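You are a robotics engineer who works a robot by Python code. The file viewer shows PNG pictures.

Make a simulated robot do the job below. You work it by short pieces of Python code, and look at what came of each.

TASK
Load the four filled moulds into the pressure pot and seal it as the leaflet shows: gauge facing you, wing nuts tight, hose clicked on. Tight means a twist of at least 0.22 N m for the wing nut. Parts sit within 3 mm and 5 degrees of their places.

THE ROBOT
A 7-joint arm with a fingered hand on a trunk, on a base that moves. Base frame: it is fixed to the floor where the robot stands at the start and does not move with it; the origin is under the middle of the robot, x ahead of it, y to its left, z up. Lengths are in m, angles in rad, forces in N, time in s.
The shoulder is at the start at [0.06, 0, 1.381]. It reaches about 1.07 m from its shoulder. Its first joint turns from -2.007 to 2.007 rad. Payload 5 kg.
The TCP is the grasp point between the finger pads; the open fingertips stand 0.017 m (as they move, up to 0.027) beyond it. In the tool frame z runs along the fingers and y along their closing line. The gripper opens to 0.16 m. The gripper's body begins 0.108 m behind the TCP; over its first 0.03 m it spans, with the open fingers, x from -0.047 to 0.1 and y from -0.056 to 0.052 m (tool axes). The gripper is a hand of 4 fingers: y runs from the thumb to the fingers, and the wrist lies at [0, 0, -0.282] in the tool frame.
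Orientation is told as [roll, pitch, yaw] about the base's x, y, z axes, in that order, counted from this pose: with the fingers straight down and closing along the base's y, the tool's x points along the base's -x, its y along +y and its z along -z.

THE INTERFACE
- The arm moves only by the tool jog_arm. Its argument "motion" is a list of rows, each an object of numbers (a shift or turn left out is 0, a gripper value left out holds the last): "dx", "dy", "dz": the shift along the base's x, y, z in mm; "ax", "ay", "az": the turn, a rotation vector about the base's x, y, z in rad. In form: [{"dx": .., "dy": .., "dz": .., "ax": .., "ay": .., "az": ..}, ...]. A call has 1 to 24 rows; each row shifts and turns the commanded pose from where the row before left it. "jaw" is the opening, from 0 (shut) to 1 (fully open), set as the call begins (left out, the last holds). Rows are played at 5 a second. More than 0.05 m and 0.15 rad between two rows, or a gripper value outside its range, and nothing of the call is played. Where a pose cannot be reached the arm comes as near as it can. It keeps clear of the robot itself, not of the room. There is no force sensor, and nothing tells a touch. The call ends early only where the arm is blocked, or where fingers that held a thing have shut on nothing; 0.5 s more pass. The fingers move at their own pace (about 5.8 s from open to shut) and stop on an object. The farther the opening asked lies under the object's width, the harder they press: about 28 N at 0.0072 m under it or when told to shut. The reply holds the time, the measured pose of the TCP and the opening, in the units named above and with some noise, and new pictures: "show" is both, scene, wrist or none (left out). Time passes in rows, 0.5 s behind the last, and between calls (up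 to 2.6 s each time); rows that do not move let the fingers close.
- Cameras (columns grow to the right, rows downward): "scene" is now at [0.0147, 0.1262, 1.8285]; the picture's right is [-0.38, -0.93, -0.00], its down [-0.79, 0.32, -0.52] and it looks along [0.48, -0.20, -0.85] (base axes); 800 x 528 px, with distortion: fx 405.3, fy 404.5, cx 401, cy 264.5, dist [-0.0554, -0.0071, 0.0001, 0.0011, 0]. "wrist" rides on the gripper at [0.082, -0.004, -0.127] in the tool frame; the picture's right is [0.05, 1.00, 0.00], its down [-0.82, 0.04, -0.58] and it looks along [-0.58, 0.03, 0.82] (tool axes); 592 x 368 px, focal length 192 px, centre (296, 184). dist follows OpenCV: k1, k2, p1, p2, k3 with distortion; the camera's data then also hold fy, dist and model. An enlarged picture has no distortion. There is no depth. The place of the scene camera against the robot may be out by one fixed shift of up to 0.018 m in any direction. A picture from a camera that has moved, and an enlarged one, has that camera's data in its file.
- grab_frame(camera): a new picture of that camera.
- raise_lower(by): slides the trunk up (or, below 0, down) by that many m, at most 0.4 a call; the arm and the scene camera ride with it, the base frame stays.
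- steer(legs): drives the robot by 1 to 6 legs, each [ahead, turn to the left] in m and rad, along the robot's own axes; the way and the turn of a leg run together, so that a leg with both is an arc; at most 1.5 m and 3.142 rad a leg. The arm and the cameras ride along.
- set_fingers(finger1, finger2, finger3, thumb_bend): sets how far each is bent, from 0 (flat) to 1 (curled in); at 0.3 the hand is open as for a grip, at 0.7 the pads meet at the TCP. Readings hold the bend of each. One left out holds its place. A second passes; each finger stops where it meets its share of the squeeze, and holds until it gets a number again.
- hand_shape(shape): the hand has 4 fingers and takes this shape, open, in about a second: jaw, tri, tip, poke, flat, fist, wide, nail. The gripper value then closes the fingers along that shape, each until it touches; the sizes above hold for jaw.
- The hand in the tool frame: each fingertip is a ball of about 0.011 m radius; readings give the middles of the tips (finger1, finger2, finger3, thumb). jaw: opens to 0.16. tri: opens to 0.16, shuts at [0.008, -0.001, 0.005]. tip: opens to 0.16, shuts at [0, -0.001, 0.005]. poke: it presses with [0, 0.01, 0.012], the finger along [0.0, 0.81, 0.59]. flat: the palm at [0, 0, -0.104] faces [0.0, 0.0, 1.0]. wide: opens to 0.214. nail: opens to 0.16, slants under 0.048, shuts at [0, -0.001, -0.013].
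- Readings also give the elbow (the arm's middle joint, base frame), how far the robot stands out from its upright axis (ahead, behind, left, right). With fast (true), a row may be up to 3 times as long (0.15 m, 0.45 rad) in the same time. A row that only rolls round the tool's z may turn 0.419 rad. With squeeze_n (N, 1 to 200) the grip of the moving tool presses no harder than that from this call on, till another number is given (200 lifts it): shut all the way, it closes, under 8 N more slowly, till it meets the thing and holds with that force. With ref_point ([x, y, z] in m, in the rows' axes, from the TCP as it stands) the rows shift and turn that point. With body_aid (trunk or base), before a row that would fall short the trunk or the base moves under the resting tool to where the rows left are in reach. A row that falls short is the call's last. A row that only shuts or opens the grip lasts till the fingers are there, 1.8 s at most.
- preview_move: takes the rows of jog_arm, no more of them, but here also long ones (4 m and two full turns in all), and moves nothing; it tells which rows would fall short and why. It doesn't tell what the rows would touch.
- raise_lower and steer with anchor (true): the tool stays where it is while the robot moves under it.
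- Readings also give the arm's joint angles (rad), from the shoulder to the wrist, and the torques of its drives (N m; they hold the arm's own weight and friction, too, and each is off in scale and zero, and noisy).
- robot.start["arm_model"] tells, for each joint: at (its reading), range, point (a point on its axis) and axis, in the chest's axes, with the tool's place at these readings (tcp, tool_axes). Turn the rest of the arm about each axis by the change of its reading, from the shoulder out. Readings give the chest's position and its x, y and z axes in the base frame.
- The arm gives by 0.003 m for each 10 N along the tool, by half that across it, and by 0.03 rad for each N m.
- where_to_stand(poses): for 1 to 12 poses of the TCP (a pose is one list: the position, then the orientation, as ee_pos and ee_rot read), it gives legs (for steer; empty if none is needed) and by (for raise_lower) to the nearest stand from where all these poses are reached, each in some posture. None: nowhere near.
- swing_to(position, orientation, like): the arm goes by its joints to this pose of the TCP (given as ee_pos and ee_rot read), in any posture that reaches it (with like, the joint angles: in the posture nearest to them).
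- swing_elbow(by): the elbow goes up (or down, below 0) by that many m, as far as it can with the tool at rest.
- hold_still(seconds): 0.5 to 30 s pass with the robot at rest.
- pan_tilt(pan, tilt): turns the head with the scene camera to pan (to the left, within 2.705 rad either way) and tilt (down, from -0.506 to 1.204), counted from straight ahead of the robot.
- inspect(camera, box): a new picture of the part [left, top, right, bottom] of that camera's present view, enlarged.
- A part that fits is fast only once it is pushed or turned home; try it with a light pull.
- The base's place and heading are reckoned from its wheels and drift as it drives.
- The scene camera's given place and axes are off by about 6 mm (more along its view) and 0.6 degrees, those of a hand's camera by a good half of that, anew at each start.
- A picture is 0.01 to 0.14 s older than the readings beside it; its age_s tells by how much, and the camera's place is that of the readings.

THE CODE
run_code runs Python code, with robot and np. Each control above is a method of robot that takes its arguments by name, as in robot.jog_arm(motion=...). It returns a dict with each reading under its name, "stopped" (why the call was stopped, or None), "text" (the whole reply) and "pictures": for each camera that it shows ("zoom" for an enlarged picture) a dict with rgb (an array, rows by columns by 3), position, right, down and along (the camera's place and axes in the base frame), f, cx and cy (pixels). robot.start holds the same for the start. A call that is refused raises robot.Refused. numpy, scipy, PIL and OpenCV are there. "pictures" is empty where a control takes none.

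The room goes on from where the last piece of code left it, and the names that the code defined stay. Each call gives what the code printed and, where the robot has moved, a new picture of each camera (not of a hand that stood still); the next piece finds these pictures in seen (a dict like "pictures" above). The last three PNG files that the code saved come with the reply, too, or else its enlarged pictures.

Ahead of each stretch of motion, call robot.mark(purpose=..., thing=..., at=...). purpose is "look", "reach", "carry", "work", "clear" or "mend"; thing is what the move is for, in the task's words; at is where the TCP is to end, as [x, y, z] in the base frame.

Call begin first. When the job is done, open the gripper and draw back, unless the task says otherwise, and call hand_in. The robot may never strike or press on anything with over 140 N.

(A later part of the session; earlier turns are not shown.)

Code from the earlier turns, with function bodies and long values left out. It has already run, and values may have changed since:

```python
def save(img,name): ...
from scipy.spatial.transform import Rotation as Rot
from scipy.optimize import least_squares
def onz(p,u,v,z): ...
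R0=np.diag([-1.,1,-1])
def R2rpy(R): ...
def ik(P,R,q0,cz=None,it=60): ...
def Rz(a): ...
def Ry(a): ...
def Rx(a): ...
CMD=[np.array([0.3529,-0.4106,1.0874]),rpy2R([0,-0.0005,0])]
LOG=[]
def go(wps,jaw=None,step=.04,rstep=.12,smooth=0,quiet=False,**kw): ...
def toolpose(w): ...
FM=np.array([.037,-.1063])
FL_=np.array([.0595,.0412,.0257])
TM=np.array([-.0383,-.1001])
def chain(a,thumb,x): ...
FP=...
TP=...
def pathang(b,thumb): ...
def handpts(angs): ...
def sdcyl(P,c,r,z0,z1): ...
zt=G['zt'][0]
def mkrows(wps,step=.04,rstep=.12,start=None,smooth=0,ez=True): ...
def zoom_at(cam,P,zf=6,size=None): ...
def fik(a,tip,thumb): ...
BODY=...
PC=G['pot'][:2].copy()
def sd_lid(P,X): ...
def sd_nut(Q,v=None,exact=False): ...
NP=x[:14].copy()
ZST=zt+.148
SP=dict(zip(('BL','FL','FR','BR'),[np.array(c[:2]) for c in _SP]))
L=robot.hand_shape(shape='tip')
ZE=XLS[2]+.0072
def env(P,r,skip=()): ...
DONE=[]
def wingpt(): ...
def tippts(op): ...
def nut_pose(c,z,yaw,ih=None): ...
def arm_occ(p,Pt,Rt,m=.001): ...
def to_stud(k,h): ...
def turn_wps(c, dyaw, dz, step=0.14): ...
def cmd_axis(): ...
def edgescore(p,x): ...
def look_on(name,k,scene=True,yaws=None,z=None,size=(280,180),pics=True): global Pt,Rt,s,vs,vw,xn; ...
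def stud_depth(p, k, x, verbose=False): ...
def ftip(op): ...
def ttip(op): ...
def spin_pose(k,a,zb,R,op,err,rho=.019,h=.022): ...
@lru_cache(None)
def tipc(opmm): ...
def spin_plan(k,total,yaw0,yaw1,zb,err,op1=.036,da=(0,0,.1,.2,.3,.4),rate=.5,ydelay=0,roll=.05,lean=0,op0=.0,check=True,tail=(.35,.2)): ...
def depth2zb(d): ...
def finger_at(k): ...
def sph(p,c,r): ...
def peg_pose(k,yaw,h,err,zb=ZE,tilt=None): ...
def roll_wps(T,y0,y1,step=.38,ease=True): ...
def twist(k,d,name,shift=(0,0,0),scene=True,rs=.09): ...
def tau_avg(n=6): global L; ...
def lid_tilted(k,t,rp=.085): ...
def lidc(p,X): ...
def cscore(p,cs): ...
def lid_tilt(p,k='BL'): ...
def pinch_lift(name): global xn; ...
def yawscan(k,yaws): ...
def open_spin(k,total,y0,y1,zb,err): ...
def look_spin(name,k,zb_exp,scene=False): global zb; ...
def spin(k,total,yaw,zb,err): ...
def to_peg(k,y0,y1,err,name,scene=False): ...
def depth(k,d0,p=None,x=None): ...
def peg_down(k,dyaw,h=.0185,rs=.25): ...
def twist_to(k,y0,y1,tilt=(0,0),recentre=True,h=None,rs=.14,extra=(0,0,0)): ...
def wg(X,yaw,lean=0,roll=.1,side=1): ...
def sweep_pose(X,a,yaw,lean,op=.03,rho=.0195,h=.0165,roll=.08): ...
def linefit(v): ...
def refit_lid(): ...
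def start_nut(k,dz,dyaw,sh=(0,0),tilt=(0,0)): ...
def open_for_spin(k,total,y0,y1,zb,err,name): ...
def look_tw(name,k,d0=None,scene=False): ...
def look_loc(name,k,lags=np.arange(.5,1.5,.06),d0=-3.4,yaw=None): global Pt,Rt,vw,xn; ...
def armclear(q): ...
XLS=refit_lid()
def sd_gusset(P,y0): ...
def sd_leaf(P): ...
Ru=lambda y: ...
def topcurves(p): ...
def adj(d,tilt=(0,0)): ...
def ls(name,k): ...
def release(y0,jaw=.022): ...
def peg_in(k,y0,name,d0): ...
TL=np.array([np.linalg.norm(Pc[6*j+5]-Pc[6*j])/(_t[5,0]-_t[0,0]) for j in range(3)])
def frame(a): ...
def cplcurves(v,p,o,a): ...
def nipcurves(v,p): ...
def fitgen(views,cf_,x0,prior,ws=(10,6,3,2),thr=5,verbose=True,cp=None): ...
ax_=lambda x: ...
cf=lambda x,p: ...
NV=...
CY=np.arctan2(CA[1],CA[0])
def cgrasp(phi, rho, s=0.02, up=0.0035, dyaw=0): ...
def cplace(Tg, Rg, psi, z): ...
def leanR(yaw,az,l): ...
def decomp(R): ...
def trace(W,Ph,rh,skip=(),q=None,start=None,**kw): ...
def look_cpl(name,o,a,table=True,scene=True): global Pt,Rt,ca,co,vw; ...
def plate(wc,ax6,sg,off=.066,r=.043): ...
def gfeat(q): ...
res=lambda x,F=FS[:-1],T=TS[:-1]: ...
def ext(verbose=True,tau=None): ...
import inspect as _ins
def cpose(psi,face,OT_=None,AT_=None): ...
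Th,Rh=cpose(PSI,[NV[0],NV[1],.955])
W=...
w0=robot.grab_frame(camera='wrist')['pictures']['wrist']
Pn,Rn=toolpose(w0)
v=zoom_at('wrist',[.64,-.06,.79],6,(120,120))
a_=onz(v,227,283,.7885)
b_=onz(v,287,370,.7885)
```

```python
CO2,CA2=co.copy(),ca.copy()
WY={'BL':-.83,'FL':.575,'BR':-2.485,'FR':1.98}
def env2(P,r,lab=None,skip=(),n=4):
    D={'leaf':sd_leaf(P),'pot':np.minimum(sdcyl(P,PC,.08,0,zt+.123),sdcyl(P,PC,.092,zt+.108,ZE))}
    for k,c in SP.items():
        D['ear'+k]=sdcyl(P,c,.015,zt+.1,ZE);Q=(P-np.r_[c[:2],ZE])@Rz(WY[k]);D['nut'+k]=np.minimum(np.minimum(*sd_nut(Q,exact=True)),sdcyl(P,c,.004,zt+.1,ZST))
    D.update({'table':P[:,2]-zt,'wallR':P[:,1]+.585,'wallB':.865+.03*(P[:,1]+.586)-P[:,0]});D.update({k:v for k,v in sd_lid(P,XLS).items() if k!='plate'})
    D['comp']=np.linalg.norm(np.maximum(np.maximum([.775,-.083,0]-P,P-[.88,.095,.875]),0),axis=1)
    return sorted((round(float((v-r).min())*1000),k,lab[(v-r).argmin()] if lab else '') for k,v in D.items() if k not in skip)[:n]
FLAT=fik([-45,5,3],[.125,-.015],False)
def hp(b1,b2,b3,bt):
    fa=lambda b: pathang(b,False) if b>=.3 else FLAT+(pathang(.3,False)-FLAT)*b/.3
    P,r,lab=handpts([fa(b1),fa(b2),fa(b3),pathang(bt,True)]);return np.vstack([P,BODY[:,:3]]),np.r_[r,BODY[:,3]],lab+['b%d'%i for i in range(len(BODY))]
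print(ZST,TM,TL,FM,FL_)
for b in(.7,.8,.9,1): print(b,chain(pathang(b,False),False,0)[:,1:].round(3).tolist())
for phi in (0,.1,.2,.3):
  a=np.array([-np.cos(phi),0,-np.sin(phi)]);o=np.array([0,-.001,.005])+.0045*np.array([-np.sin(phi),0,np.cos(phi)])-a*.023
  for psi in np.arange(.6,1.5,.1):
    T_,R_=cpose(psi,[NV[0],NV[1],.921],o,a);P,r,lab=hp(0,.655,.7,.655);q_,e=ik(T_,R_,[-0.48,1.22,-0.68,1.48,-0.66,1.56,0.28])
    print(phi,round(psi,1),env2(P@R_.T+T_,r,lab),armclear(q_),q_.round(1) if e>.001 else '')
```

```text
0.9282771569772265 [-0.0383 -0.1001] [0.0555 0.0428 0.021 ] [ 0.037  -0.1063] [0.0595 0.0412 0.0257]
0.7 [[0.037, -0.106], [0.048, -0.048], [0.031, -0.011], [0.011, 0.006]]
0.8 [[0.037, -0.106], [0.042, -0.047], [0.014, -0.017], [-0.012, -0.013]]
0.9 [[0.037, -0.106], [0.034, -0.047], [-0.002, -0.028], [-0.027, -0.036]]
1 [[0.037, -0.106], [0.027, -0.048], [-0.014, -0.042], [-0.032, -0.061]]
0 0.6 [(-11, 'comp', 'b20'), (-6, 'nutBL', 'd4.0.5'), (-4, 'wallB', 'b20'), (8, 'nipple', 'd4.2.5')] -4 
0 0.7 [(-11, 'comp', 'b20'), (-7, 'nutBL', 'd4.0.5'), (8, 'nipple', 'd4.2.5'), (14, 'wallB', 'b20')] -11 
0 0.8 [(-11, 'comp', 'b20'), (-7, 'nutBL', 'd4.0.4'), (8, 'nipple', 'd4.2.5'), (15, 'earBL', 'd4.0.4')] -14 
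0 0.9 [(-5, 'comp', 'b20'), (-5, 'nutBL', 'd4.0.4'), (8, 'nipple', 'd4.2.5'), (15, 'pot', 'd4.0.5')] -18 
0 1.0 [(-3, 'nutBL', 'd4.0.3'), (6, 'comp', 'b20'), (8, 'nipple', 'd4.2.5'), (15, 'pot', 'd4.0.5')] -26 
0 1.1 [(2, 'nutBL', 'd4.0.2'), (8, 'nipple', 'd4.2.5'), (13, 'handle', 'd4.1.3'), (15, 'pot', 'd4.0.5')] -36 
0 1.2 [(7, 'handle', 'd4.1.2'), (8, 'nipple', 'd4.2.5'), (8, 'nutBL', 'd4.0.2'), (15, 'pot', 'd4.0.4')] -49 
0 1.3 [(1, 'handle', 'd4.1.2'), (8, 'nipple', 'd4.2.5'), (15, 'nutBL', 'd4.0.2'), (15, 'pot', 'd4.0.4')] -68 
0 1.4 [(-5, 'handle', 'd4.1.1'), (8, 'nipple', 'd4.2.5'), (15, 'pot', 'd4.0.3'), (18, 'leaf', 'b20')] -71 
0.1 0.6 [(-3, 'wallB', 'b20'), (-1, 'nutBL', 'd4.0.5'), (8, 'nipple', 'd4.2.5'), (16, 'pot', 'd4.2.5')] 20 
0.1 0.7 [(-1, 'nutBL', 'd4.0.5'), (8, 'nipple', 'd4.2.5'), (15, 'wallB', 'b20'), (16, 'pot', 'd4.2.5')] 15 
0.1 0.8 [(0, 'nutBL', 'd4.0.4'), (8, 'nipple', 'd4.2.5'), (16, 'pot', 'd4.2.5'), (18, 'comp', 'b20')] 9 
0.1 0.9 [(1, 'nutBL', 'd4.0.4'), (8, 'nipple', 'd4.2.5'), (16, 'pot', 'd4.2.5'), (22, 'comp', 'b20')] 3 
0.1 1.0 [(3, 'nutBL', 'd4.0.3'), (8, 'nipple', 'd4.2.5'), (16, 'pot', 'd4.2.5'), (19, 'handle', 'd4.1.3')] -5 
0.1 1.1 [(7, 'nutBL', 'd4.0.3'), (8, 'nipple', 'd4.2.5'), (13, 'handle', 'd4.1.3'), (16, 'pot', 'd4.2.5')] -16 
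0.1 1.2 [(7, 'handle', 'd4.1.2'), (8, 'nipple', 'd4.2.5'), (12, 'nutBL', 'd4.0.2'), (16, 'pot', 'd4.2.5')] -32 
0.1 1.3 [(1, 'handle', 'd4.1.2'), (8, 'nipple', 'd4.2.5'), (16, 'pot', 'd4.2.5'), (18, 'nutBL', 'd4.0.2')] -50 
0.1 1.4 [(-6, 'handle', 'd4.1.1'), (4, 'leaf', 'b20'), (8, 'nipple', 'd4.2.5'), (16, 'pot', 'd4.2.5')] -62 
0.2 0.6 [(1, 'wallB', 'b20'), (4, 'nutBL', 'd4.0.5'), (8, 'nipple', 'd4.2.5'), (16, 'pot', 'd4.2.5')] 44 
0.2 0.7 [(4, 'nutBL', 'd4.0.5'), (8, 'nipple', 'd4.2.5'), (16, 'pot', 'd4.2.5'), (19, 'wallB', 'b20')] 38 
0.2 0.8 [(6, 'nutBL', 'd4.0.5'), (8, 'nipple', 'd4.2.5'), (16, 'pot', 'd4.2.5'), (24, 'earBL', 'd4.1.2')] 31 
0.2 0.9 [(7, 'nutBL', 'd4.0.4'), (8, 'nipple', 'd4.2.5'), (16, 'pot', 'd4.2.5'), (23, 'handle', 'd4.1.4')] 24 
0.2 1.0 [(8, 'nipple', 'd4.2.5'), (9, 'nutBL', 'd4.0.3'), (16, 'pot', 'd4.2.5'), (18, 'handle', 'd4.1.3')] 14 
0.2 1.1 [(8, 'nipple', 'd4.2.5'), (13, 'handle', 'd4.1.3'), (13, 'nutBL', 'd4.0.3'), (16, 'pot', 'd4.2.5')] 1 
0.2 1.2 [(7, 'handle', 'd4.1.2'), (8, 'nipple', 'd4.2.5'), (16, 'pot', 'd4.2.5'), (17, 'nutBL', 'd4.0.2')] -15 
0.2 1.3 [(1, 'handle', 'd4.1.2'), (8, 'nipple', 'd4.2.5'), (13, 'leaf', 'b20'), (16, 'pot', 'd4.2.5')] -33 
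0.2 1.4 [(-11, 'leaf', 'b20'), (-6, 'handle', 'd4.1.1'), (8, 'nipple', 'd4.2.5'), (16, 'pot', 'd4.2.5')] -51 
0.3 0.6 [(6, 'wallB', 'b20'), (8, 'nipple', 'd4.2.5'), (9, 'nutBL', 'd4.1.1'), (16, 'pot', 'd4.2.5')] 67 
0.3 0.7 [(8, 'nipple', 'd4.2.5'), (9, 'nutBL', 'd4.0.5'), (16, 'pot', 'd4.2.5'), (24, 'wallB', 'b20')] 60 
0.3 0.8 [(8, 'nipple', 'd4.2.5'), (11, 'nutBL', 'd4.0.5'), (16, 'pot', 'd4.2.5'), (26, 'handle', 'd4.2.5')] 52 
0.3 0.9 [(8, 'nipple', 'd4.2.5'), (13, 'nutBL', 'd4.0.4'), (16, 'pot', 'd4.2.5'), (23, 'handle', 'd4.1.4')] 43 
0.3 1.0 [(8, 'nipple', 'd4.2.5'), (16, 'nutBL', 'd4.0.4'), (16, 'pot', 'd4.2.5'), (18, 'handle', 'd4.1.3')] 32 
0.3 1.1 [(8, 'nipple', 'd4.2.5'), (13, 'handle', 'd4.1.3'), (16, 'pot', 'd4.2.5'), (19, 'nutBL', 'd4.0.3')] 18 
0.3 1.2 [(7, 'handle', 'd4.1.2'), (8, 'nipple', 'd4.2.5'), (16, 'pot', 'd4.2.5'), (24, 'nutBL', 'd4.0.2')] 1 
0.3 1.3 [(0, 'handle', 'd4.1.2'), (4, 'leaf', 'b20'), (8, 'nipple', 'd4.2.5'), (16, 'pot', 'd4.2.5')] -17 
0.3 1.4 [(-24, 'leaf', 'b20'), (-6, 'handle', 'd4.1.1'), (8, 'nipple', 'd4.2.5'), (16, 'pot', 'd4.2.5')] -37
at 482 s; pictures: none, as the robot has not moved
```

```python
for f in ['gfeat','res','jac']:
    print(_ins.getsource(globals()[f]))
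L0=L
for i,g in enumerate(LOG):
    if i==0 or not(g['cmd'][0][2]<.85 or i>len(LOG)-12): continue
    L=g['L'];f=ext(False);P_,R_=toolpose(g['w']);T=np.array(L['fingertips'])@R_.T+P_
    print(i,L['clock'],P_.round(4),'dz %.4f'%(g['cmd'][0][2]-LOG[i-1]['cmd'][0][2]),'err',((P_-g['cmd'][0])*1000).round(1),'F',f.round(1),'lean %.2f'%decomp(R_)[2],'tips h',((T[:,2]-zt)*1000).round(1),'w',L['gripper_width'],L['fingertips'][3])
L=L0
```

```text
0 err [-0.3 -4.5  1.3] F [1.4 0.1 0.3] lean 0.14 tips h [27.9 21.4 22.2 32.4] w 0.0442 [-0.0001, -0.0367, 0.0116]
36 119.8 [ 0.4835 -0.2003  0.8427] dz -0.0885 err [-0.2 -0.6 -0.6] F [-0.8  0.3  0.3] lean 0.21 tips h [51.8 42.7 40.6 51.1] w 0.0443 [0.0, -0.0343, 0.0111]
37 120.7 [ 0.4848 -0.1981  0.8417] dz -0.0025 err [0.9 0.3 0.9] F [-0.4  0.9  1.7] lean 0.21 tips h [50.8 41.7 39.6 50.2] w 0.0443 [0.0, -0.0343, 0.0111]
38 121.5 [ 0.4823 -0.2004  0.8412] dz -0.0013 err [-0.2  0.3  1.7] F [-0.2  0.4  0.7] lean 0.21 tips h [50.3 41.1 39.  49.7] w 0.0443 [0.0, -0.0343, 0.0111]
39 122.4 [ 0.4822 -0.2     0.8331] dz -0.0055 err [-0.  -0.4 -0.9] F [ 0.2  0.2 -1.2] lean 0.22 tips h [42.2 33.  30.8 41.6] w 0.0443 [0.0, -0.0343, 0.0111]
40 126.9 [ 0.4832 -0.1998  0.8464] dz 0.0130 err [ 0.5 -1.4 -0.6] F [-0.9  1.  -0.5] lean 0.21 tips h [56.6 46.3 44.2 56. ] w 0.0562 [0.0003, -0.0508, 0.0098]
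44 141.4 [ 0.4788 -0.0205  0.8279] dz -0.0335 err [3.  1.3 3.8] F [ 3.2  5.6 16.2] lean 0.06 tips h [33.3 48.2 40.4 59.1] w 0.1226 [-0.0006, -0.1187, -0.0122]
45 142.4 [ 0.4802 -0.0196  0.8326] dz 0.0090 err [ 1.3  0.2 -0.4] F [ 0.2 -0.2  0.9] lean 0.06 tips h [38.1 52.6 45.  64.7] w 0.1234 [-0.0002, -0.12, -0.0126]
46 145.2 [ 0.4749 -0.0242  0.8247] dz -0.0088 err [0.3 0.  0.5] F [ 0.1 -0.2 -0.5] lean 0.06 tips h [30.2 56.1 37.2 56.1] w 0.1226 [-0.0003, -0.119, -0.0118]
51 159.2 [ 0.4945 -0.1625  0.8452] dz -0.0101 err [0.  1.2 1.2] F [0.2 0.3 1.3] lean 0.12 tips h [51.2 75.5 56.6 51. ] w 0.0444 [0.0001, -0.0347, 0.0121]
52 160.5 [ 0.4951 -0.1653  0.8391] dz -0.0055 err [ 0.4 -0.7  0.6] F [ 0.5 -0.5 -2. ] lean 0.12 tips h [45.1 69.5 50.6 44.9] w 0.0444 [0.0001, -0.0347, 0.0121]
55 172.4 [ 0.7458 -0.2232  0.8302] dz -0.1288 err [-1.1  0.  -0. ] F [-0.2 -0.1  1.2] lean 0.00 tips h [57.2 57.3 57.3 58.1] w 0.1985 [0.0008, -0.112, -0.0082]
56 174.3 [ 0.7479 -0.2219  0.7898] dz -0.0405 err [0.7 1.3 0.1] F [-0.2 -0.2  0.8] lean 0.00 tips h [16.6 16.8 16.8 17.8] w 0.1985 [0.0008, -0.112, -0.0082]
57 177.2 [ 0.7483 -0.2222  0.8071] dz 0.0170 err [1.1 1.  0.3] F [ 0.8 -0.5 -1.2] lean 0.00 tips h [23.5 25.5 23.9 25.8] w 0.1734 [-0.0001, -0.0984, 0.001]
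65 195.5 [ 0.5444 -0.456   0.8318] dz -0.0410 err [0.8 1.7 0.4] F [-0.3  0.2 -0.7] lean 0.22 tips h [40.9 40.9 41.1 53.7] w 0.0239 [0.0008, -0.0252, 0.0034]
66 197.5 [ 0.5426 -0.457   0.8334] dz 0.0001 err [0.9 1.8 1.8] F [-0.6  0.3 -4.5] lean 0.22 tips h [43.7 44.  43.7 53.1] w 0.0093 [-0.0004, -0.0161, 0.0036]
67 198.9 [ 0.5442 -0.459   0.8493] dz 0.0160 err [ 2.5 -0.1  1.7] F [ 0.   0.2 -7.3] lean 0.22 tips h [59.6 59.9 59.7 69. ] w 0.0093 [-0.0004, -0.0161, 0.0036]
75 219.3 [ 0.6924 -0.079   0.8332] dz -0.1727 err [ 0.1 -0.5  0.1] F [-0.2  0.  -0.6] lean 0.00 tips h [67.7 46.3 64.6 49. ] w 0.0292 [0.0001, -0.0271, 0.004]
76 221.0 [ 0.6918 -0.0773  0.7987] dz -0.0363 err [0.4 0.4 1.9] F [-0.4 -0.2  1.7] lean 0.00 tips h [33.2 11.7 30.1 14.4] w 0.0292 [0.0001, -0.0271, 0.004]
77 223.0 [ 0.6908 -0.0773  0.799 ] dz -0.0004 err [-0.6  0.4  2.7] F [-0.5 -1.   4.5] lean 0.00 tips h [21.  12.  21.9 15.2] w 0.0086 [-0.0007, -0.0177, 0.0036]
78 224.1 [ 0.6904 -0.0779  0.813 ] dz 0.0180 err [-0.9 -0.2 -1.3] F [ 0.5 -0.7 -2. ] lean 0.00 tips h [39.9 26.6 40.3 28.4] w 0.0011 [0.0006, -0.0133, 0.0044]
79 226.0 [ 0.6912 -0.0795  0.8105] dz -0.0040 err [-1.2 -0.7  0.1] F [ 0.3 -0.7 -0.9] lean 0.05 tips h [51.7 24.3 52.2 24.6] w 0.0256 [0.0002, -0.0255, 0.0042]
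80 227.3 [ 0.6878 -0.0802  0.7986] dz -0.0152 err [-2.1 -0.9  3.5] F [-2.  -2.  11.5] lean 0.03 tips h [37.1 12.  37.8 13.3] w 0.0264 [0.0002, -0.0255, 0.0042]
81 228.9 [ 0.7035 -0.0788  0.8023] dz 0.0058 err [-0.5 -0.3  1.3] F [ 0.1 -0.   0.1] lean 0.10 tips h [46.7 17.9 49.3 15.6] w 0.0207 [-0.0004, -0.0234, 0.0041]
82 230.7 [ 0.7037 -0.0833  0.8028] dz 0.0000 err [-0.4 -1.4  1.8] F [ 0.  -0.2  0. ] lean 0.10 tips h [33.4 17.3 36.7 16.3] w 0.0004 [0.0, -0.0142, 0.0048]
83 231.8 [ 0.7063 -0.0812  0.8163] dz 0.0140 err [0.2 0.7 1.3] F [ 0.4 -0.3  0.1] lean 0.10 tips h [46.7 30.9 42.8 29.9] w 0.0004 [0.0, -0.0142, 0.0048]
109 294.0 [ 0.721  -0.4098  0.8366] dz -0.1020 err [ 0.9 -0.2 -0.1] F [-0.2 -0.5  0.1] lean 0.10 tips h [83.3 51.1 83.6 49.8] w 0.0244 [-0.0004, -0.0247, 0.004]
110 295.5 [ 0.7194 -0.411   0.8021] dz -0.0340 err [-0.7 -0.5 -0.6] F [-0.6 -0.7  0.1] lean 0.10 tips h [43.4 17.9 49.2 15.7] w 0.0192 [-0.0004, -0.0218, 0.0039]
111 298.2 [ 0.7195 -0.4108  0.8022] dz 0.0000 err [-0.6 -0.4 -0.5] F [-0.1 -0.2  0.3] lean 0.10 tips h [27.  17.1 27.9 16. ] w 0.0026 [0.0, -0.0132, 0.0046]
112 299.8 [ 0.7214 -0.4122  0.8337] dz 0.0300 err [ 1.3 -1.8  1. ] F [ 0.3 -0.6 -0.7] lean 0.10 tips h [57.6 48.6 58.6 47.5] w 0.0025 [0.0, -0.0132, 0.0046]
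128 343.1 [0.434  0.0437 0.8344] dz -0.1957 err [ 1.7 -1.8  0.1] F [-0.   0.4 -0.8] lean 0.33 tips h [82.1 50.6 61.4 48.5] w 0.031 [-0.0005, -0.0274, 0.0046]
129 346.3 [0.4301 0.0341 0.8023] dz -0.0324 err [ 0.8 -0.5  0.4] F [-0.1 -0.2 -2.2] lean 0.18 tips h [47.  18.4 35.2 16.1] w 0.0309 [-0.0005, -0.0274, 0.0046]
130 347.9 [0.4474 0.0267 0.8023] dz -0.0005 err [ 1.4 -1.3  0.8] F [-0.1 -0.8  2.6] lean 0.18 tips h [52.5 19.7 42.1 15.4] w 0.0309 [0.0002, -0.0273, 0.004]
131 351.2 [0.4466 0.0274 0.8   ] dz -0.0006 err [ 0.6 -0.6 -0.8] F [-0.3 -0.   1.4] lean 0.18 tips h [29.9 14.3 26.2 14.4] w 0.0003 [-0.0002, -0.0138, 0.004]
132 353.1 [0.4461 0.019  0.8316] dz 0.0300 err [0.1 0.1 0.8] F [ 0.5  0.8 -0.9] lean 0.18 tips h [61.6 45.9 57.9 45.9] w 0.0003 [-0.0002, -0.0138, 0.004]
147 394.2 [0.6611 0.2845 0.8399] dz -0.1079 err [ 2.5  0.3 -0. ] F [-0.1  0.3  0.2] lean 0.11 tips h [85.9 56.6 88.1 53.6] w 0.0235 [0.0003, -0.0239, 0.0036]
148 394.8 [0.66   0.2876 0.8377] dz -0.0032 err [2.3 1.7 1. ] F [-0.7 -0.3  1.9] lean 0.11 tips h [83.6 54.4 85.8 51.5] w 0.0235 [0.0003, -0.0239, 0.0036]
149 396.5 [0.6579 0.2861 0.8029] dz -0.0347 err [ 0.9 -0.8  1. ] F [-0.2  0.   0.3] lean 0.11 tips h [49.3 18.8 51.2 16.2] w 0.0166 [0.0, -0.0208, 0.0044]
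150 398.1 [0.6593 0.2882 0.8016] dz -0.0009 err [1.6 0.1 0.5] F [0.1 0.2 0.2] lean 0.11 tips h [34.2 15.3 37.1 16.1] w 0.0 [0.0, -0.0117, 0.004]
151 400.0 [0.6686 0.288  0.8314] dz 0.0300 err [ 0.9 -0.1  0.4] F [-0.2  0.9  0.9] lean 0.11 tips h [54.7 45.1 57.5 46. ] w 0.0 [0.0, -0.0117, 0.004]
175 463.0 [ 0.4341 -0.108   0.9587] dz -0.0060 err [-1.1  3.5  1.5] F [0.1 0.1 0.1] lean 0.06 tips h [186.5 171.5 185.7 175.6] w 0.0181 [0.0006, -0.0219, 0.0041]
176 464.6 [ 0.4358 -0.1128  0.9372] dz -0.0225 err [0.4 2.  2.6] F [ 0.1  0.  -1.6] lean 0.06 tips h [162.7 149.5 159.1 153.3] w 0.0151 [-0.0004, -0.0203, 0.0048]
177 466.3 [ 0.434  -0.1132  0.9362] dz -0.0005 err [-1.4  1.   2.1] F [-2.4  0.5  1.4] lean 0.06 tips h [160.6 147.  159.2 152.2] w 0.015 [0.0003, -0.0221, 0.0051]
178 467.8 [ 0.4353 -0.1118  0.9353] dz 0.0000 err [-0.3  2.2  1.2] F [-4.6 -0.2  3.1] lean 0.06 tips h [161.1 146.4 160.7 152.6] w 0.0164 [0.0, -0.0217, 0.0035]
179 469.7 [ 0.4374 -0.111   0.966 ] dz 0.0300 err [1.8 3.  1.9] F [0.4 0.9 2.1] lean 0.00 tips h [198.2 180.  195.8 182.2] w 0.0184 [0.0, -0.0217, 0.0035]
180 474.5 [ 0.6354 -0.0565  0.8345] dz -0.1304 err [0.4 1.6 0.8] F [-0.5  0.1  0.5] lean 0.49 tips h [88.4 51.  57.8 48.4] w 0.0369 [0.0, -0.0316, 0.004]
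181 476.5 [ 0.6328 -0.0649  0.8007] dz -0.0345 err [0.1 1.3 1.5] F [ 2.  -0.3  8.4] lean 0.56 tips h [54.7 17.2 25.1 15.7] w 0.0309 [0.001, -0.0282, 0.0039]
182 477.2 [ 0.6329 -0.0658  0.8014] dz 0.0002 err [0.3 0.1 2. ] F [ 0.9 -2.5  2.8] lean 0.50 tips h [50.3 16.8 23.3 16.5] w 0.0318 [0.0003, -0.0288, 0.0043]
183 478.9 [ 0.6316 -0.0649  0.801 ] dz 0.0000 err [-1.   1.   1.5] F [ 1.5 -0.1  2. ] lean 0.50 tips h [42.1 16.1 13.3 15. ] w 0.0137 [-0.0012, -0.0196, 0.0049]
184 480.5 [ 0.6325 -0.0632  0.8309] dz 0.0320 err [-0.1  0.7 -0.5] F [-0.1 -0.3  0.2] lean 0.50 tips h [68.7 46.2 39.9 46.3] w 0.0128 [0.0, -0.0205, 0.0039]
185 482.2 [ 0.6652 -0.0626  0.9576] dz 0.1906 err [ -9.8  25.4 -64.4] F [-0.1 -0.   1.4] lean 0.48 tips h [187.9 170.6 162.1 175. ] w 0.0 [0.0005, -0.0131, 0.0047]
at 482 s; pictures: none, as the robot has not moved
```

```python
import linecache
ks=[k for k in linecache.cache if k.startswith('<')];print(len(ks),ks[:3],ks[-3:])
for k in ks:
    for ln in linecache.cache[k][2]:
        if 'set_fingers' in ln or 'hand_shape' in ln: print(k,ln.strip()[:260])
```

```text
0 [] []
at 482 s; pictures: none, as the robot has not moved
```

```python
def nailang(y,z,al,thumb):
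    return (lambda a:np.array([a[0],a[1],al-a[0]-a[1]]))(least_squares(lambda a:(chain([a[0],a[1],al-a[0]-a[1]],thumb,0)[-1,1:]-[y,z])*1e3,[-28,58]).x)
def np_(op,al=78,b=0):
    sp=FLAT+(pathang(.3,False)-FLAT)*b/.3
    P,r,lab=handpts([sp,nailang(op/2+.011,-.012,al,False),sp,nailang(-op/2-.013,-.014,al,True)]);return np.vstack([P,BODY[:,:3]]),np.r_[r,BODY[:,3]],lab+['b%d'%i for i in range(len(BODY))]
def both(*S): return np.vstack([s[0] for s in S]),np.concatenate([s[1] for s in S]),sum([s[2] for s in S],[])
P,r,lab=both(np_(.018),np_(.018,b=.21))
for phi in (.1,.2,.3):
  a=np.array([-np.cos(phi),0,-np.sin(phi)]);o=np.array([0,-.001,-.013])+.003*np.array([-np.sin(phi),0,np.cos(phi)])-a*.023
  for psi in np.arange(.6,1.2,.1):
    T_,R_=cpose(psi,[NV[0],NV[1],.921],o,a);q_,e=ik(T_,R_,[-0.48,1.22,-0.68,1.48,-0.66,1.56,0.28])
    print(phi,round(psi,1),env2(P@R_.T+T_,r,lab,('nipple',)),armclear(q_))
CO=CO2.copy();CO[2]=.7877;CA=np.r_[CA2[:2],0]/np.linalg.norm(CA2[:2]);print(CY,R2rpy(R0));CY=np.arctan2(CA[1],CA[0])-np.pi/2
def ngrasp(phi,rho,s,up,dyaw,zc=-.013):
    R=Rz(CY+dyaw)@Rx(rho)@Ry(phi)@R0;return CO+CA*s+[0,0,up]-R@[0,0,zc],R
print(CY,R2rpy(ngrasp(.2,.1,.023,.007,0)[1]))
```

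```text
0.1 0.6 [(-2, 'nutBL', 'd4.0.4'), (12, 'earBR', 'd1.2.5'), (13, 'wallB', 'b20'), (16, 'comp', 'b20')] 23
0.1 0.7 [(-1, 'nutBL', 'd4.0.3'), (16, 'comp', 'b20'), (16, 'pot', 'd4.2.5'), (17, 'handle', 'd4.1.4')] 15
0.1 0.8 [(0, 'nutBL', 'd4.0.3'), (13, 'handle', 'd4.1.4'), (16, 'pot', 'd4.2.5'), (18, 'comp', 'b20')] 9
0.1 0.9 [(0, 'nutBL', 'd4.0.2'), (8, 'handle', 'd4.1.3'), (16, 'pot', 'd4.2.5'), (17, 'earBL', 'b12')] 1
0.1 1.0 [(2, 'nutBL', 'd4.0.1'), (3, 'handle', 'd4.1.2'), (16, 'pot', 'd4.2.5'), (18, 'earBL', 'b12')] -9
0.1 1.1 [(-3, 'handle', 'd4.1.2'), (4, 'nutBL', 'd4.0.1'), (13, 'earBL', 'b14'), (16, 'pot', 'd4.2.5')] -21
0.2 0.6 [(3, 'nutBL', 'd4.0.4'), (14, 'earBR', 'd1.2.5'), (16, 'pot', 'd4.2.5'), (16, 'wallB', 'b20')] 45
0.2 0.7 [(5, 'nutBL', 'd4.0.4'), (16, 'pot', 'd4.2.5'), (17, 'handle', 'd4.1.4'), (21, 'earBR', 'd1.2.5')] 37
0.2 0.8 [(5, 'nutBL', 'd4.0.3'), (12, 'handle', 'd4.1.4'), (16, 'pot', 'd4.2.5'), (22, 'earBL', 'b12')] 29
0.2 0.9 [(7, 'nutBL', 'd4.0.2'), (8, 'handle', 'd4.1.3'), (16, 'pot', 'd4.2.5'), (21, 'earBL', 'b12')] 19
0.2 1.0 [(3, 'handle', 'd4.1.2'), (9, 'nutBL', 'd4.0.2'), (16, 'pot', 'd4.2.5'), (21, 'earBL', 'b12')] 8
0.2 1.1 [(-3, 'handle', 'd4.1.2'), (10, 'nutBL', 'd4.0.1'), (16, 'pot', 'd4.2.5'), (17, 'earBL', 'b14')] -3
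0.3 0.6 [(8, 'nutBL', 'd4.0.4'), (16, 'earBR', 'd1.2.5'), (16, 'pot', 'd4.2.5'), (19, 'nutBR', 'd2.1.5')] 66
0.3 0.7 [(10, 'nutBL', 'd4.0.4'), (16, 'handle', 'd4.1.4'), (16, 'pot', 'd4.2.5'), (22, 'nutBR', 'd2.1.5')] 57
0.3 0.8 [(11, 'nutBL', 'd4.0.3'), (12, 'handle', 'd4.1.4'), (16, 'pot', 'd4.2.5'), (27, 'nutBR', 'd2.1.5')] 48
0.3 0.9 [(8, 'handle', 'd4.1.3'), (14, 'nutBL', 'd4.0.3'), (16, 'pot', 'd4.2.5'), (27, 'earBL', 'b12')] 38
0.3 1.0 [(2, 'handle', 'd4.1.2'), (15, 'nutBL', 'd4.0.2'), (16, 'pot', 'd4.2.5'), (27, 'earBL', 'b12')] 26
0.3 1.1 [(-3, 'handle', 'd4.1.2'), (16, 'pot', 'd4.2.5'), (18, 'nutBL', 'd4.0.1'), (23, 'earBL', 'palm')] 11
1.5401984504937762 [0. 0. 0.]
0.1782897380753934 [0.102  0.199  0.1985]
at 482 s; pictures: none, as the robot has not moved
```

```python
CY=np.arctan2(CA[1],CA[0]);print(CY)
S0=np_(.032);S1=np_(.018,b=.21)
for phi in(.2,.3):
  for rho in(.1,.16):
    for dy in(0,-.1,-.2,-.25,-.3,-.35):
        T_,R_=ngrasp(phi,rho,.023,.007+.02*rho,dy);q_,e=ik(T_,R_,[-0.105,1.019,0.04,1.749,-1.089,0.824,-2.436])
        print(phi,rho,dy,[env2(S[0]@R_.T+T_,S[1],S[2],('table',),2) for S in(S0,S1)],'spare h',[((S[0]@R_.T+T_)[[17,53],2]-zt-.011).round(3) for S in(S0,S1)],armclear(q_),q_[6].round(2))
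```

```text
1.74908606487029
0.2 0.1 0 [[(-17, 'pot', 'd1.2.5'), (3, 'earBL', 'd1.0.4')], [(-4, 'pot', 'd1.2.5'), (8, 'earBL', 'd1.0.4')]] spare h [array([0.026, 0.014]), array([ 0.007, -0.005])] 82 -2.9
0.2 0.1 -0.1 [[(-9, 'pot', 'd1.2.5'), (5, 'earBL', 'd1.0.4')], [(1, 'pot', 'd1.2.5'), (9, 'earBL', 'd1.0.4')]] spare h [array([0.026, 0.014]), array([ 0.007, -0.005])] 87 -2.85
0.2 0.1 -0.2 [[(1, 'pot', 'd1.2.5'), (7, 'earBL', 'd1.0.4')], [(7, 'pot', 'd1.2.5'), (11, 'earBL', 'd1.0.4')]] spare h [array([0.026, 0.014]), array([ 0.007, -0.005])] 92 -2.8
0.2 0.1 -0.25 [[(7, 'pot', 'd1.2.5'), (9, 'earBL', 'd1.0.4')], [(11, 'pot', 'd1.2.5'), (12, 'earBL', 'd1.0.4')]] spare h [array([0.026, 0.014]), array([ 0.007, -0.005])] 94 -2.78
0.2 0.1 -0.3 [[(11, 'earBL', 'd1.0.4'), (13, 'pot', 'd1.2.5')], [(14, 'earBL', 'd1.0.4'), (15, 'pot', 'd1.2.5')]] spare h [array([0.026, 0.014]), array([ 0.007, -0.005])] 97 -2.75
0.2 0.1 -0.35 [[(14, 'earBL', 'd1.0.4'), (19, 'pot', 'd1.2.5')], [(16, 'earBL', 'd1.0.4'), (19, 'pot', 'd1.2.5')]] spare h [array([0.026, 0.014]), array([ 0.007, -0.005])] 99 -2.73
0.2 0.16 0 [[(-16, 'pot', 'd1.2.5'), (2, 'earBL', 'd1.0.4')], [(-3, 'pot', 'd1.2.5'), (7, 'earBL', 'd1.0.4')]] spare h [array([0.035, 0.023]), array([0.014, 0.003])] 90 -2.99
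0.2 0.16 -0.1 [[(-8, 'pot', 'd1.2.5'), (4, 'earBL', 'd1.0.4')], [(1, 'pot', 'd1.2.5'), (8, 'earBL', 'd1.0.4')]] spare h [array([0.035, 0.023]), array([0.014, 0.003])] 95 -2.95
0.2 0.16 -0.2 [[(2, 'pot', 'd1.2.5'), (6, 'earBL', 'd1.0.4')], [(7, 'pot', 'd1.2.5'), (10, 'earBL', 'd1.0.4')]] spare h [array([0.035, 0.023]), array([0.014, 0.003])] 100 -2.9
0.2 0.16 -0.25 [[(7, 'pot', 'd1.2.5'), (8, 'earBL', 'd1.0.4')], [(11, 'earBL', 'd1.0.4'), (11, 'pot', 'd1.2.5')]] spare h [array([0.035, 0.023]), array([0.014, 0.003])] 103 -2.87
0.2 0.16 -0.3 [[(10, 'earBL', 'd1.0.4'), (13, 'pot', 'd1.2.5')], [(13, 'earBL', 'd1.0.4'), (15, 'pot', 'd1.2.5')]] spare h [array([0.035, 0.023]), array([0.014, 0.003])] 106 -2.85
0.2 0.16 -0.35 [[(13, 'earBL', 'd1.0.4'), (19, 'pot', 'd1.2.5')], [(15, 'earBL', 'd1.0.4'), (19, 'pot', 'd1.2.5')]] spare h [array([0.035, 0.023]), array([0.014, 0.003])] 109 -2.83
0.3 0.1 0 [[(-16, 'pot', 'd1.2.5'), (4, 'earBL', 'd1.0.4')], [(-4, 'pot', 'd1.2.5'), (9, 'earBL', 'd1.0.4')]] spare h [array([0.029, 0.011]), array([ 0.01 , -0.007])] 60 -2.78
0.3 0.1 -0.1 [[(-8, 'pot', 'd1.2.5'), (7, 'earBL', 'd1.0.4')], [(1, 'pot', 'd1.2.5'), (11, 'earBL', 'd1.0.4')]] spare h [array([0.029, 0.011]), array([ 0.01 , -0.007])] 67 -2.75
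0.3 0.1 -0.2 [[(2, 'pot', 'd1.2.5'), (11, 'earBL', 'd1.0.4')], [(7, 'pot', 'd1.2.5'), (14, 'earBL', 'd1.0.4')]] spare h [array([0.029, 0.011]), array([ 0.01 , -0.007])] 72 -2.72
0.3 0.1 -0.25 [[(8, 'pot', 'd1.2.5'), (14, 'earBL', 'd1.0.4')], [(11, 'pot', 'd1.2.5'), (16, 'earBL', 'd1.0.4')]] spare h [array([0.029, 0.011]), array([ 0.01 , -0.007])] 76 -2.7
0.3 0.1 -0.3 [[(14, 'pot', 'd1.2.5'), (16, 'earBL', 'd1.0.4')], [(14, 'pot', 'd1.2.5'), (18, 'earBL', 'd1.0.4')]] spare h [array([0.029, 0.011]), array([ 0.01 , -0.007])] 79 -2.69
0.3 0.1 -0.35 [[(19, 'earBL', 'd1.0.4'), (20, 'pot', 'd1.2.5')], [(19, 'pot', 'd1.2.5'), (20, 'earBL', 'd1.0.4')]] spare h [array([0.029, 0.011]), array([ 0.01 , -0.007])] 82 -2.67
0.3 0.16 0 [[(-15, 'pot', 'd1.2.5'), (3, 'earBL', 'd1.0.5')], [(-3, 'pot', 'd1.2.5'), (9, 'earBL', 'd1.0.5')]] spare h [array([0.037, 0.02 ]), array([0.018, 0.   ])] 68 -2.89
0.3 0.16 -0.1 [[(-7, 'pot', 'd1.2.5'), (5, 'earBL', 'd1.0.5')], [(1, 'pot', 'd1.2.5'), (10, 'earBL', 'd1.0.5')]] spare h [array([0.037, 0.02 ]), array([0.018, 0.   ])] 75 -2.86
0.3 0.16 -0.2 [[(3, 'pot', 'd1.2.5'), (9, 'earBL', 'd1.0.5')], [(7, 'pot', 'd1.2.5'), (13, 'earBL', 'd1.0.5')]] spare h [array([0.037, 0.02 ]), array([0.018, 0.   ])] 82 -2.82
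0.3 0.16 -0.25 [[(8, 'pot', 'd1.2.5'), (11, 'earBL', 'd1.0.5')], [(11, 'pot', 'd1.2.5'), (15, 'earBL', 'd1.0.5')]] spare h [array([0.037, 0.02 ]), array([0.018, 0.   ])] 85 -2.81
0.3 0.16 -0.3 [[(14, 'earBL', 'd1.0.5'), (14, 'pot', 'd1.2.5')], [(15, 'pot', 'd1.2.5'), (17, 'earBL', 'd1.0.5')]] spare h [array([0.037, 0.02 ]), array([0.018, 0.   ])] 89 -2.79
0.3 0.16 -0.35 [[(17, 'earBL', 'd1.0.5'), (20, 'pot', 'd1.2.5')], [(19, 'earBL', 'd1.0.5'), (19, 'pot', 'd1.2.5')]] spare h [array([0.037, 0.02 ]), array([0.018, 0.   ])] 92 -2.77
at 482 s; pictures: none, as the robot has not moved
```

```python
def arc(b,thumb): return pathang(.3,thumb)+(b-.3)/.4*(pathang(.7,thumb)-pathang(.3,thumb))
def sp_(b1,b2,bt):
    P,r,lab=handpts([arc(b1,False),arc(b2,False),FLAT,arc(bt,True)]);return np.vstack([P,BODY[:,:3]]),np.r_[r,BODY[:,3]],lab+['b%d'%i for i in range(len(BODY))]
for b in(.6,.62,.63,.64,.655,.67): print(b,chain(arc(b,False),False,0)[-1,1:],chain(arc(b,True),True,0)[-1,1:])
for b1 in(.3,.34,.38,.42):
    S=sp_(b1,.63,.63);T_,R_=ngrasp(.22,0,.023,.005,0,.009);phi=.2
    a=np.array([-np.cos(phi),0,-np.sin(phi)]);o=np.array([0,-.001,.008])+.006*np.array([-np.sin(phi),0,np.cos(phi)])-a*.023
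    T2,R2=cpose(.92,[NV[0],NV[1],.921],o,a);S2=sp_(b1,.655,.655)
    print(b1,env2(S[0]@R_.T+T_,S[1],S[2],('table',),3),((S[0]@R_.T+T_)[[17,35,53,71],2]-zt).round(4),'|',env2(S2[0]@R2.T+T2,S2[1],S2[2],('nipple',),4))
```

```text
0.6 [0.0296 0.0118] [-0.0317  0.0108]
0.62 [0.0258 0.0109] [-0.0278  0.0098]
0.63 [0.0239 0.0104] [-0.0259  0.0092]
0.64 [0.022  0.0099] [-0.024   0.0086]
0.655 [0.0192 0.009 ] [-0.0212  0.0076]
0.67 [0.0164 0.0081] [-0.0184  0.0065]
0.3 [(0, 'earBL', 'd1.0.4'), (8, 'pot', 'd1.2.5'), (10, 'nutBL', 'd1.0.5')] [0.0212 0.011  0.0296 0.0122] | [(7, 'nutBL', 'd4.0.4'), (16, 'pot', 'd4.2.5'), (25, 'handle', 'd4.1.4'), (26, 'earBL', 'd4.1.2')]
0.34 [(2, 'earBL', 'd1.0.4'), (11, 'nutBL', 'd1.0.4'), (14, 'pot', 'd1.2.5')] [0.0185 0.011  0.0296 0.0122] | [(7, 'nutBL', 'd4.0.4'), (16, 'pot', 'd4.2.5'), (25, 'handle', 'd4.1.4'), (26, 'earBL', 'd4.1.2')]
0.38 [(3, 'earBL', 'd1.0.4'), (13, 'nutBL', 'd1.0.4'), (21, 'pot', 'd1.2.5')] [0.0165 0.011  0.0296 0.0122] | [(7, 'nutBL', 'd4.0.4'), (16, 'pot', 'd4.2.5'), (25, 'handle', 'd4.1.4'), (26, 'earBL', 'd4.1.2')]
0.42 [(5, 'earBL', 'd1.0.4'), (15, 'nutBL', 'd1.0.4'), (28, 'pot', 'd1.1.5')] [0.0151 0.011  0.0296 0.0122] | [(7, 'nutBL', 'd4.0.4'), (16, 'pot', 'd4.2.5'), (25, 'handle', 'd4.1.4'), (26, 'earBL', 'd4.1.2')]
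at 482 s; pictures: none, as the robot has not moved
```

```python
S=sp_(.39,.63,.63)
for phi in(.22,.28):
  for rho in(0,.04):
    for dy in(0,-.06,-.12):
        T_,R_=ngrasp(phi,rho,.024,.006,dy,.009)
        print(phi,rho,dy,env2(S[0]@R_.T+T_,S[1],S[2],('table',),2),[env2(S[0]@R_.T+T_+d,S[1],S[2],('table',),1)[0][0] for d in([0,0,.01],CA*.01+[0,0,.01],CA*.02+[0,0,.025],CA*.03+[.005,0,.06],CA*.03+[.005,0,.1],[.01,.005,.01],[.02,.01,.03],[.03,.015,.08])])
```

```text
0.22 0 0 [(4, 'earBL', 'd1.0.4'), (14, 'nutBL', 'd1.0.4')] [-1, 4, 8, 10, 6, 8, 14, 19]
0.22 0 -0.06 [(5, 'earBL', 'd1.0.4'), (15, 'nutBL', 'd1.0.4')] [0, 7, 12, 13, 9, 9, 15, 19]
0.22 0 -0.12 [(7, 'earBL', 'd1.0.4'), (17, 'nutBL', 'd1.0.4')] [2, 10, 15, 17, 13, 11, 16, 19]
0.22 0.04 0 [(5, 'earBL', 'd1.0.4'), (14, 'nutBL', 'd1.0.5')] [-1, 5, 8, 10, 6, 9, 15, 19]
0.22 0.04 -0.06 [(6, 'earBL', 'd1.0.4'), (15, 'nutBL', 'd1.0.5')] [0, 7, 11, 13, 9, 10, 16, 19]
0.22 0.04 -0.12 [(8, 'earBL', 'd1.0.4'), (17, 'nutBL', 'd1.0.5')] [2, 10, 15, 17, 13, 12, 17, 19]
0.28 0 0 [(6, 'earBL', 'd1.0.4'), (15, 'nutBL', 'd1.0.5')] [0, 7, 11, 11, 7, 9, 15, 19]
0.28 0 -0.06 [(8, 'earBL', 'd1.0.4'), (17, 'nutBL', 'd1.0.5')] [2, 10, 14, 14, 10, 11, 16, 19]
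0.28 0 -0.12 [(10, 'earBL', 'd1.0.4'), (19, 'nutBL', 'd1.0.5')] [5, 13, 18, 18, 13, 14, 18, 19]
0.28 0.04 0 [(7, 'earBL', 'd1.0.5'), (15, 'nutBL', 'd1.0.5')] [1, 8, 11, 11, 7, 11, 16, 20]
0.28 0.04 -0.06 [(8, 'earBL', 'd1.0.5'), (17, 'nutBL', 'd1.0.5')] [3, 10, 14, 14, 10, 13, 17, 19]
0.28 0.04 -0.12 [(10, 'earBL', 'd1.0.5'), (19, 'nutBL', 'd1.0.5')] [5, 13, 17, 17, 13, 15, 18, 19]
at 482 s; pictures: none, as the robot has not moved
```

```python
PHI,RHO,SG,DY=.24,.02,.023,-.08
Tg,Rg=ngrasp(PHI,RHO,SG,.006,DY,.009)
def mid(Ra,Rb,f): return Rot.from_rotvec(Rot.from_matrix(Rb@Ra.T).as_rotvec()*f).as_matrix()@Ra
W=[(Tg+CA*.03+[.012,0,.11],mid(CMD[1],Rg,.55)),(Tg+CA*.03+[.005,0,.06],Rg),(Tg+CA*.022+[.001,0,.026],Rg)]
def trace2(W,S,skip=(),**kw):
    rows,Ps,Rr=mkrows(W,**kw);q=L['joint angles']
    for i,(T_,R_) in enumerate(zip(Ps,Rr)):
        q,e=ik(T_,R_,q,None);print(i,T_.round(3),env2(S[0]@R_.T+T_,S[1],S[2],skip,2),armclear(q),q.round(2),'ERR' if e>.001 else '')
trace2(W,S,step=.025)
P,r=tipc(0);print(env(P@CMD[1].T+CMD[0],r)[:3])
```

```text
0 [ 0.665 -0.063  0.958] [(39, 'nutBL', 'd1.2.5'), (47, 'earBL', 'd1.2.5')] 142 [-0.07  0.82  0.05  1.66 -0.91  1.1  -2.36] 
1 [ 0.666 -0.058  0.946] [(35, 'nutBL', 'd1.2.5'), (40, 'earBL', 'd1.2.5')] 132 [-0.05  0.83  0.07  1.68 -0.91  1.04 -2.4 ] 
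2 [ 0.667 -0.053  0.935] [(34, 'earBL', 'd1.2.5'), (34, 'nutBL', 'd1.2.5')] 123 [-0.03  0.84  0.1   1.7  -0.92  0.99 -2.45] 
3 [ 0.667 -0.048  0.924] [(30, 'earBL', 'd1.2.5'), (33, 'nutBL', 'd1.2.5')] 115 [-0.01  0.84  0.12  1.72 -0.92  0.93 -2.5 ] 
4 [ 0.668 -0.043  0.912] [(29, 'earBL', 'd1.2.5'), (35, 'nutBL', 'd1.2.5')] 107 [ 0.01  0.85  0.14  1.73 -0.92  0.89 -2.55] 
5 [ 0.666 -0.043  0.896] [(22, 'earBL', 'd1.2.5'), (33, 'nutBL', 'd1.2.5')] 95 [ 0.05  0.87  0.17  1.75 -0.93  0.82 -2.61] 
6 [ 0.663 -0.043  0.879] [(16, 'earBL', 'd1.2.5'), (27, 'nutBL', 'd1.2.5')] 85 [ 0.09  0.89  0.19  1.76 -0.94  0.76 -2.67] 
7 [ 0.661 -0.043  0.862] [(14, 'earBL', 'd1.2.2'), (24, 'nutBL', 'd1.2.2')] 77 [ 0.12  0.92  0.21  1.77 -0.95  0.7  -2.74] 
8 [ 0.66  -0.047  0.845] [(14, 'earBL', 'd1.1.4'), (25, 'nutBL', 'd1.1.5')] 68 [ 0.12  0.95  0.2   1.76 -0.96  0.67 -2.72] 
9 [ 0.659 -0.049  0.836] [(14, 'earBL', 'd1.1.3'), (25, 'nutBL', 'd1.1.3')] 64 [ 0.12  0.97  0.19  1.75 -0.97  0.66 -2.71] 
10 [ 0.659 -0.05   0.83 ] [(14, 'earBL', 'd1.1.2'), (25, 'nutBL', 'd1.1.3')] 62 [ 0.12  0.98  0.18  1.75 -0.97  0.65 -2.7 ] 
11 [ 0.659 -0.051  0.828] [(14, 'earBL', 'd1.1.2'), (25, 'nutBL', 'd1.1.2')] 61 [ 0.12  0.99  0.18  1.75 -0.97  0.64 -2.7 ] 
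[(50, 'studBL'), (64, 'earBL'), (68, 'pot')]
at 482 s; pictures: none, as the robot has not moved
```

```python
robot.mark(purpose='mend',thing='hose coupling',at=Tg.tolist())
L=robot.set_fingers(finger1=.39,finger2=.63,thumb_bend=.63);print(L['fingertips'],L['bend'],L['gripper_width'])
if L['fingertips'][0][1]<.10 and abs(L['fingertips'][3][1]+.026)<.012: go(W[:2],step=.03,smooth=1,squeeze_n=9)
```

```text
[[0.0302, 0.1086, -0.0019], [-0.0004, 0.0173, 0.0044], [-0.0305, 0.1234, -0.013], [-0.0004, -0.0249, 0.0042]] [0.15, 0.67, 0.02, 0.64] 0.1231
at 484 s; pictures: scene, wrist
```

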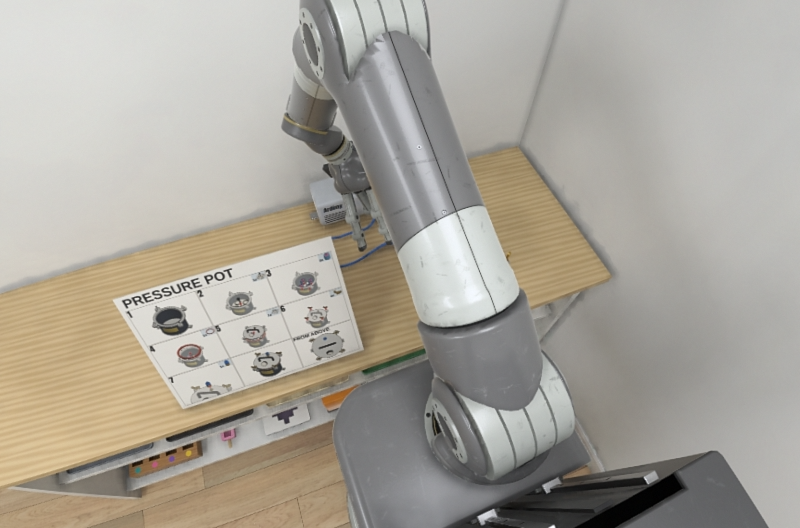

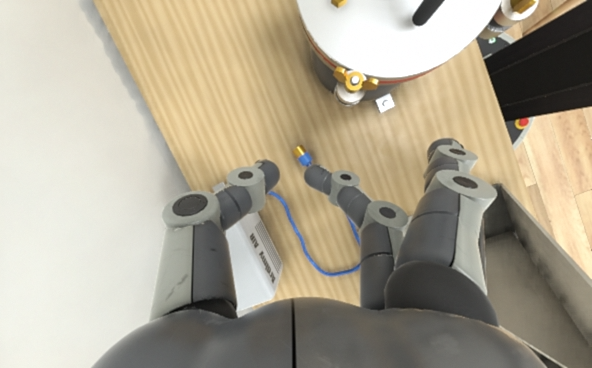

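```python
r_=robot.grab_frame(camera='wrist');print([k for k in r_]);print(r_.get('fingertips'),r_.get('bend'))
Sx=both(S,hp(.15,.63,0,.63));trace2(W[:1],Sx,step=.025)
```

```text
['stopped', 'text', 'taken', 'pictures']
None None
0 [ 0.665 -0.063  0.958] [(39, 'nutBL', 'd1.2.5'), (47, 'earBL', 'd1.2.5')] 142 [-0.07  0.82  0.05  1.66 -0.91  1.1  -2.36] 
1 [ 0.666 -0.058  0.946] [(35, 'nutBL', 'd1.2.5'), (40, 'earBL', 'd1.2.5')] 132 [-0.05  0.83  0.07  1.68 -0.91  1.04 -2.4 ] 
2 [ 0.667 -0.053  0.935] [(34, 'earBL', 'd1.2.5'), (34, 'nutBL', 'd1.2.5')] 123 [-0.03  0.84  0.1   1.7  -0.92  0.99 -2.45] 
3 [ 0.667 -0.048  0.924] [(30, 'earBL', 'd1.2.5'), (33, 'nutBL', 'd1.2.5')] 115 [-0.01  0.84  0.12  1.72 -0.92  0.93 -2.5 ] 
4 [ 0.668 -0.045  0.918] [(29, 'earBL', 'd1.2.5'), (34, 'nutBL', 'd1.2.5')] 111 [ 0.    0.85  0.13  1.72 -0.92  0.91 -2.53] 
5 [ 0.668 -0.044  0.914] [(29, 'earBL', 'd1.2.5'), (35, 'nutBL', 'd1.2.5')] 108 [ 0.01  0.85  0.14  1.73 -0.92  0.89 -2.55] 
6 [ 0.668 -0.043  0.912] [(29, 'earBL', 'd1.2.5'), (35, 'nutBL', 'd1.2.5')] 107 [ 0.01  0.85  0.14  1.73 -0.92  0.88 -2.56]
at 484 s; pictures: none, as the robot has not moved
```

```python
robot.mark(purpose='mend',thing='hose coupling',at=Tg.tolist())
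go(W[:1],step=.02,squeeze_n=9)
if L['fingertips'][0][1]<.08: go(W[1:],step=.02,smooth=1)
look_cpl('pre2',CO,CA)
```

```text
t 485.0 stop None pos [0.6672, -0.0421, 0.9128] rot [-0.028, 0.354, 1.384] w 0.1105 | cmd [ 0.6681 -0.0431  0.9124] [-0.0305  0.3515  1.3851]
  q [0.012, 0.852, 0.145, 1.733, -0.925, 0.888, -2.552] tau [0.51, -27.5, 4.56, -6.04, -0.23, 0.09, 0.16] elbow [0.4381, 0.002, 1.4861] chest 1.2614
  tips [[0.03, 0.0948, 0.0044], [0.0009, 0.0237, 0.0053], [-0.0305, 0.1234, -0.013], [-0.0005, -0.0269, 0.0041]] [0.26, 0.63, 0.02, 0.63]
fit [ 0.6649 -0.0957  0.7881 -0.0054  0.0011] n [92] inl 82 sd [0.0001 0.0001 0.0005 0.0093 0.0024]
err [-0.001   0.0011 -0.0013] face [ 0.6649 -0.0957  0.7881] axis [-0.1785  0.9839  0.0054] | in tool: axis [-0.8747  0.3472 -0.3383] phi 0.369 s 0.0514 centre at pinch [-0.0377  0.0138  0.1166]
at 485 s; pictures: scene, wrist, a.png
```

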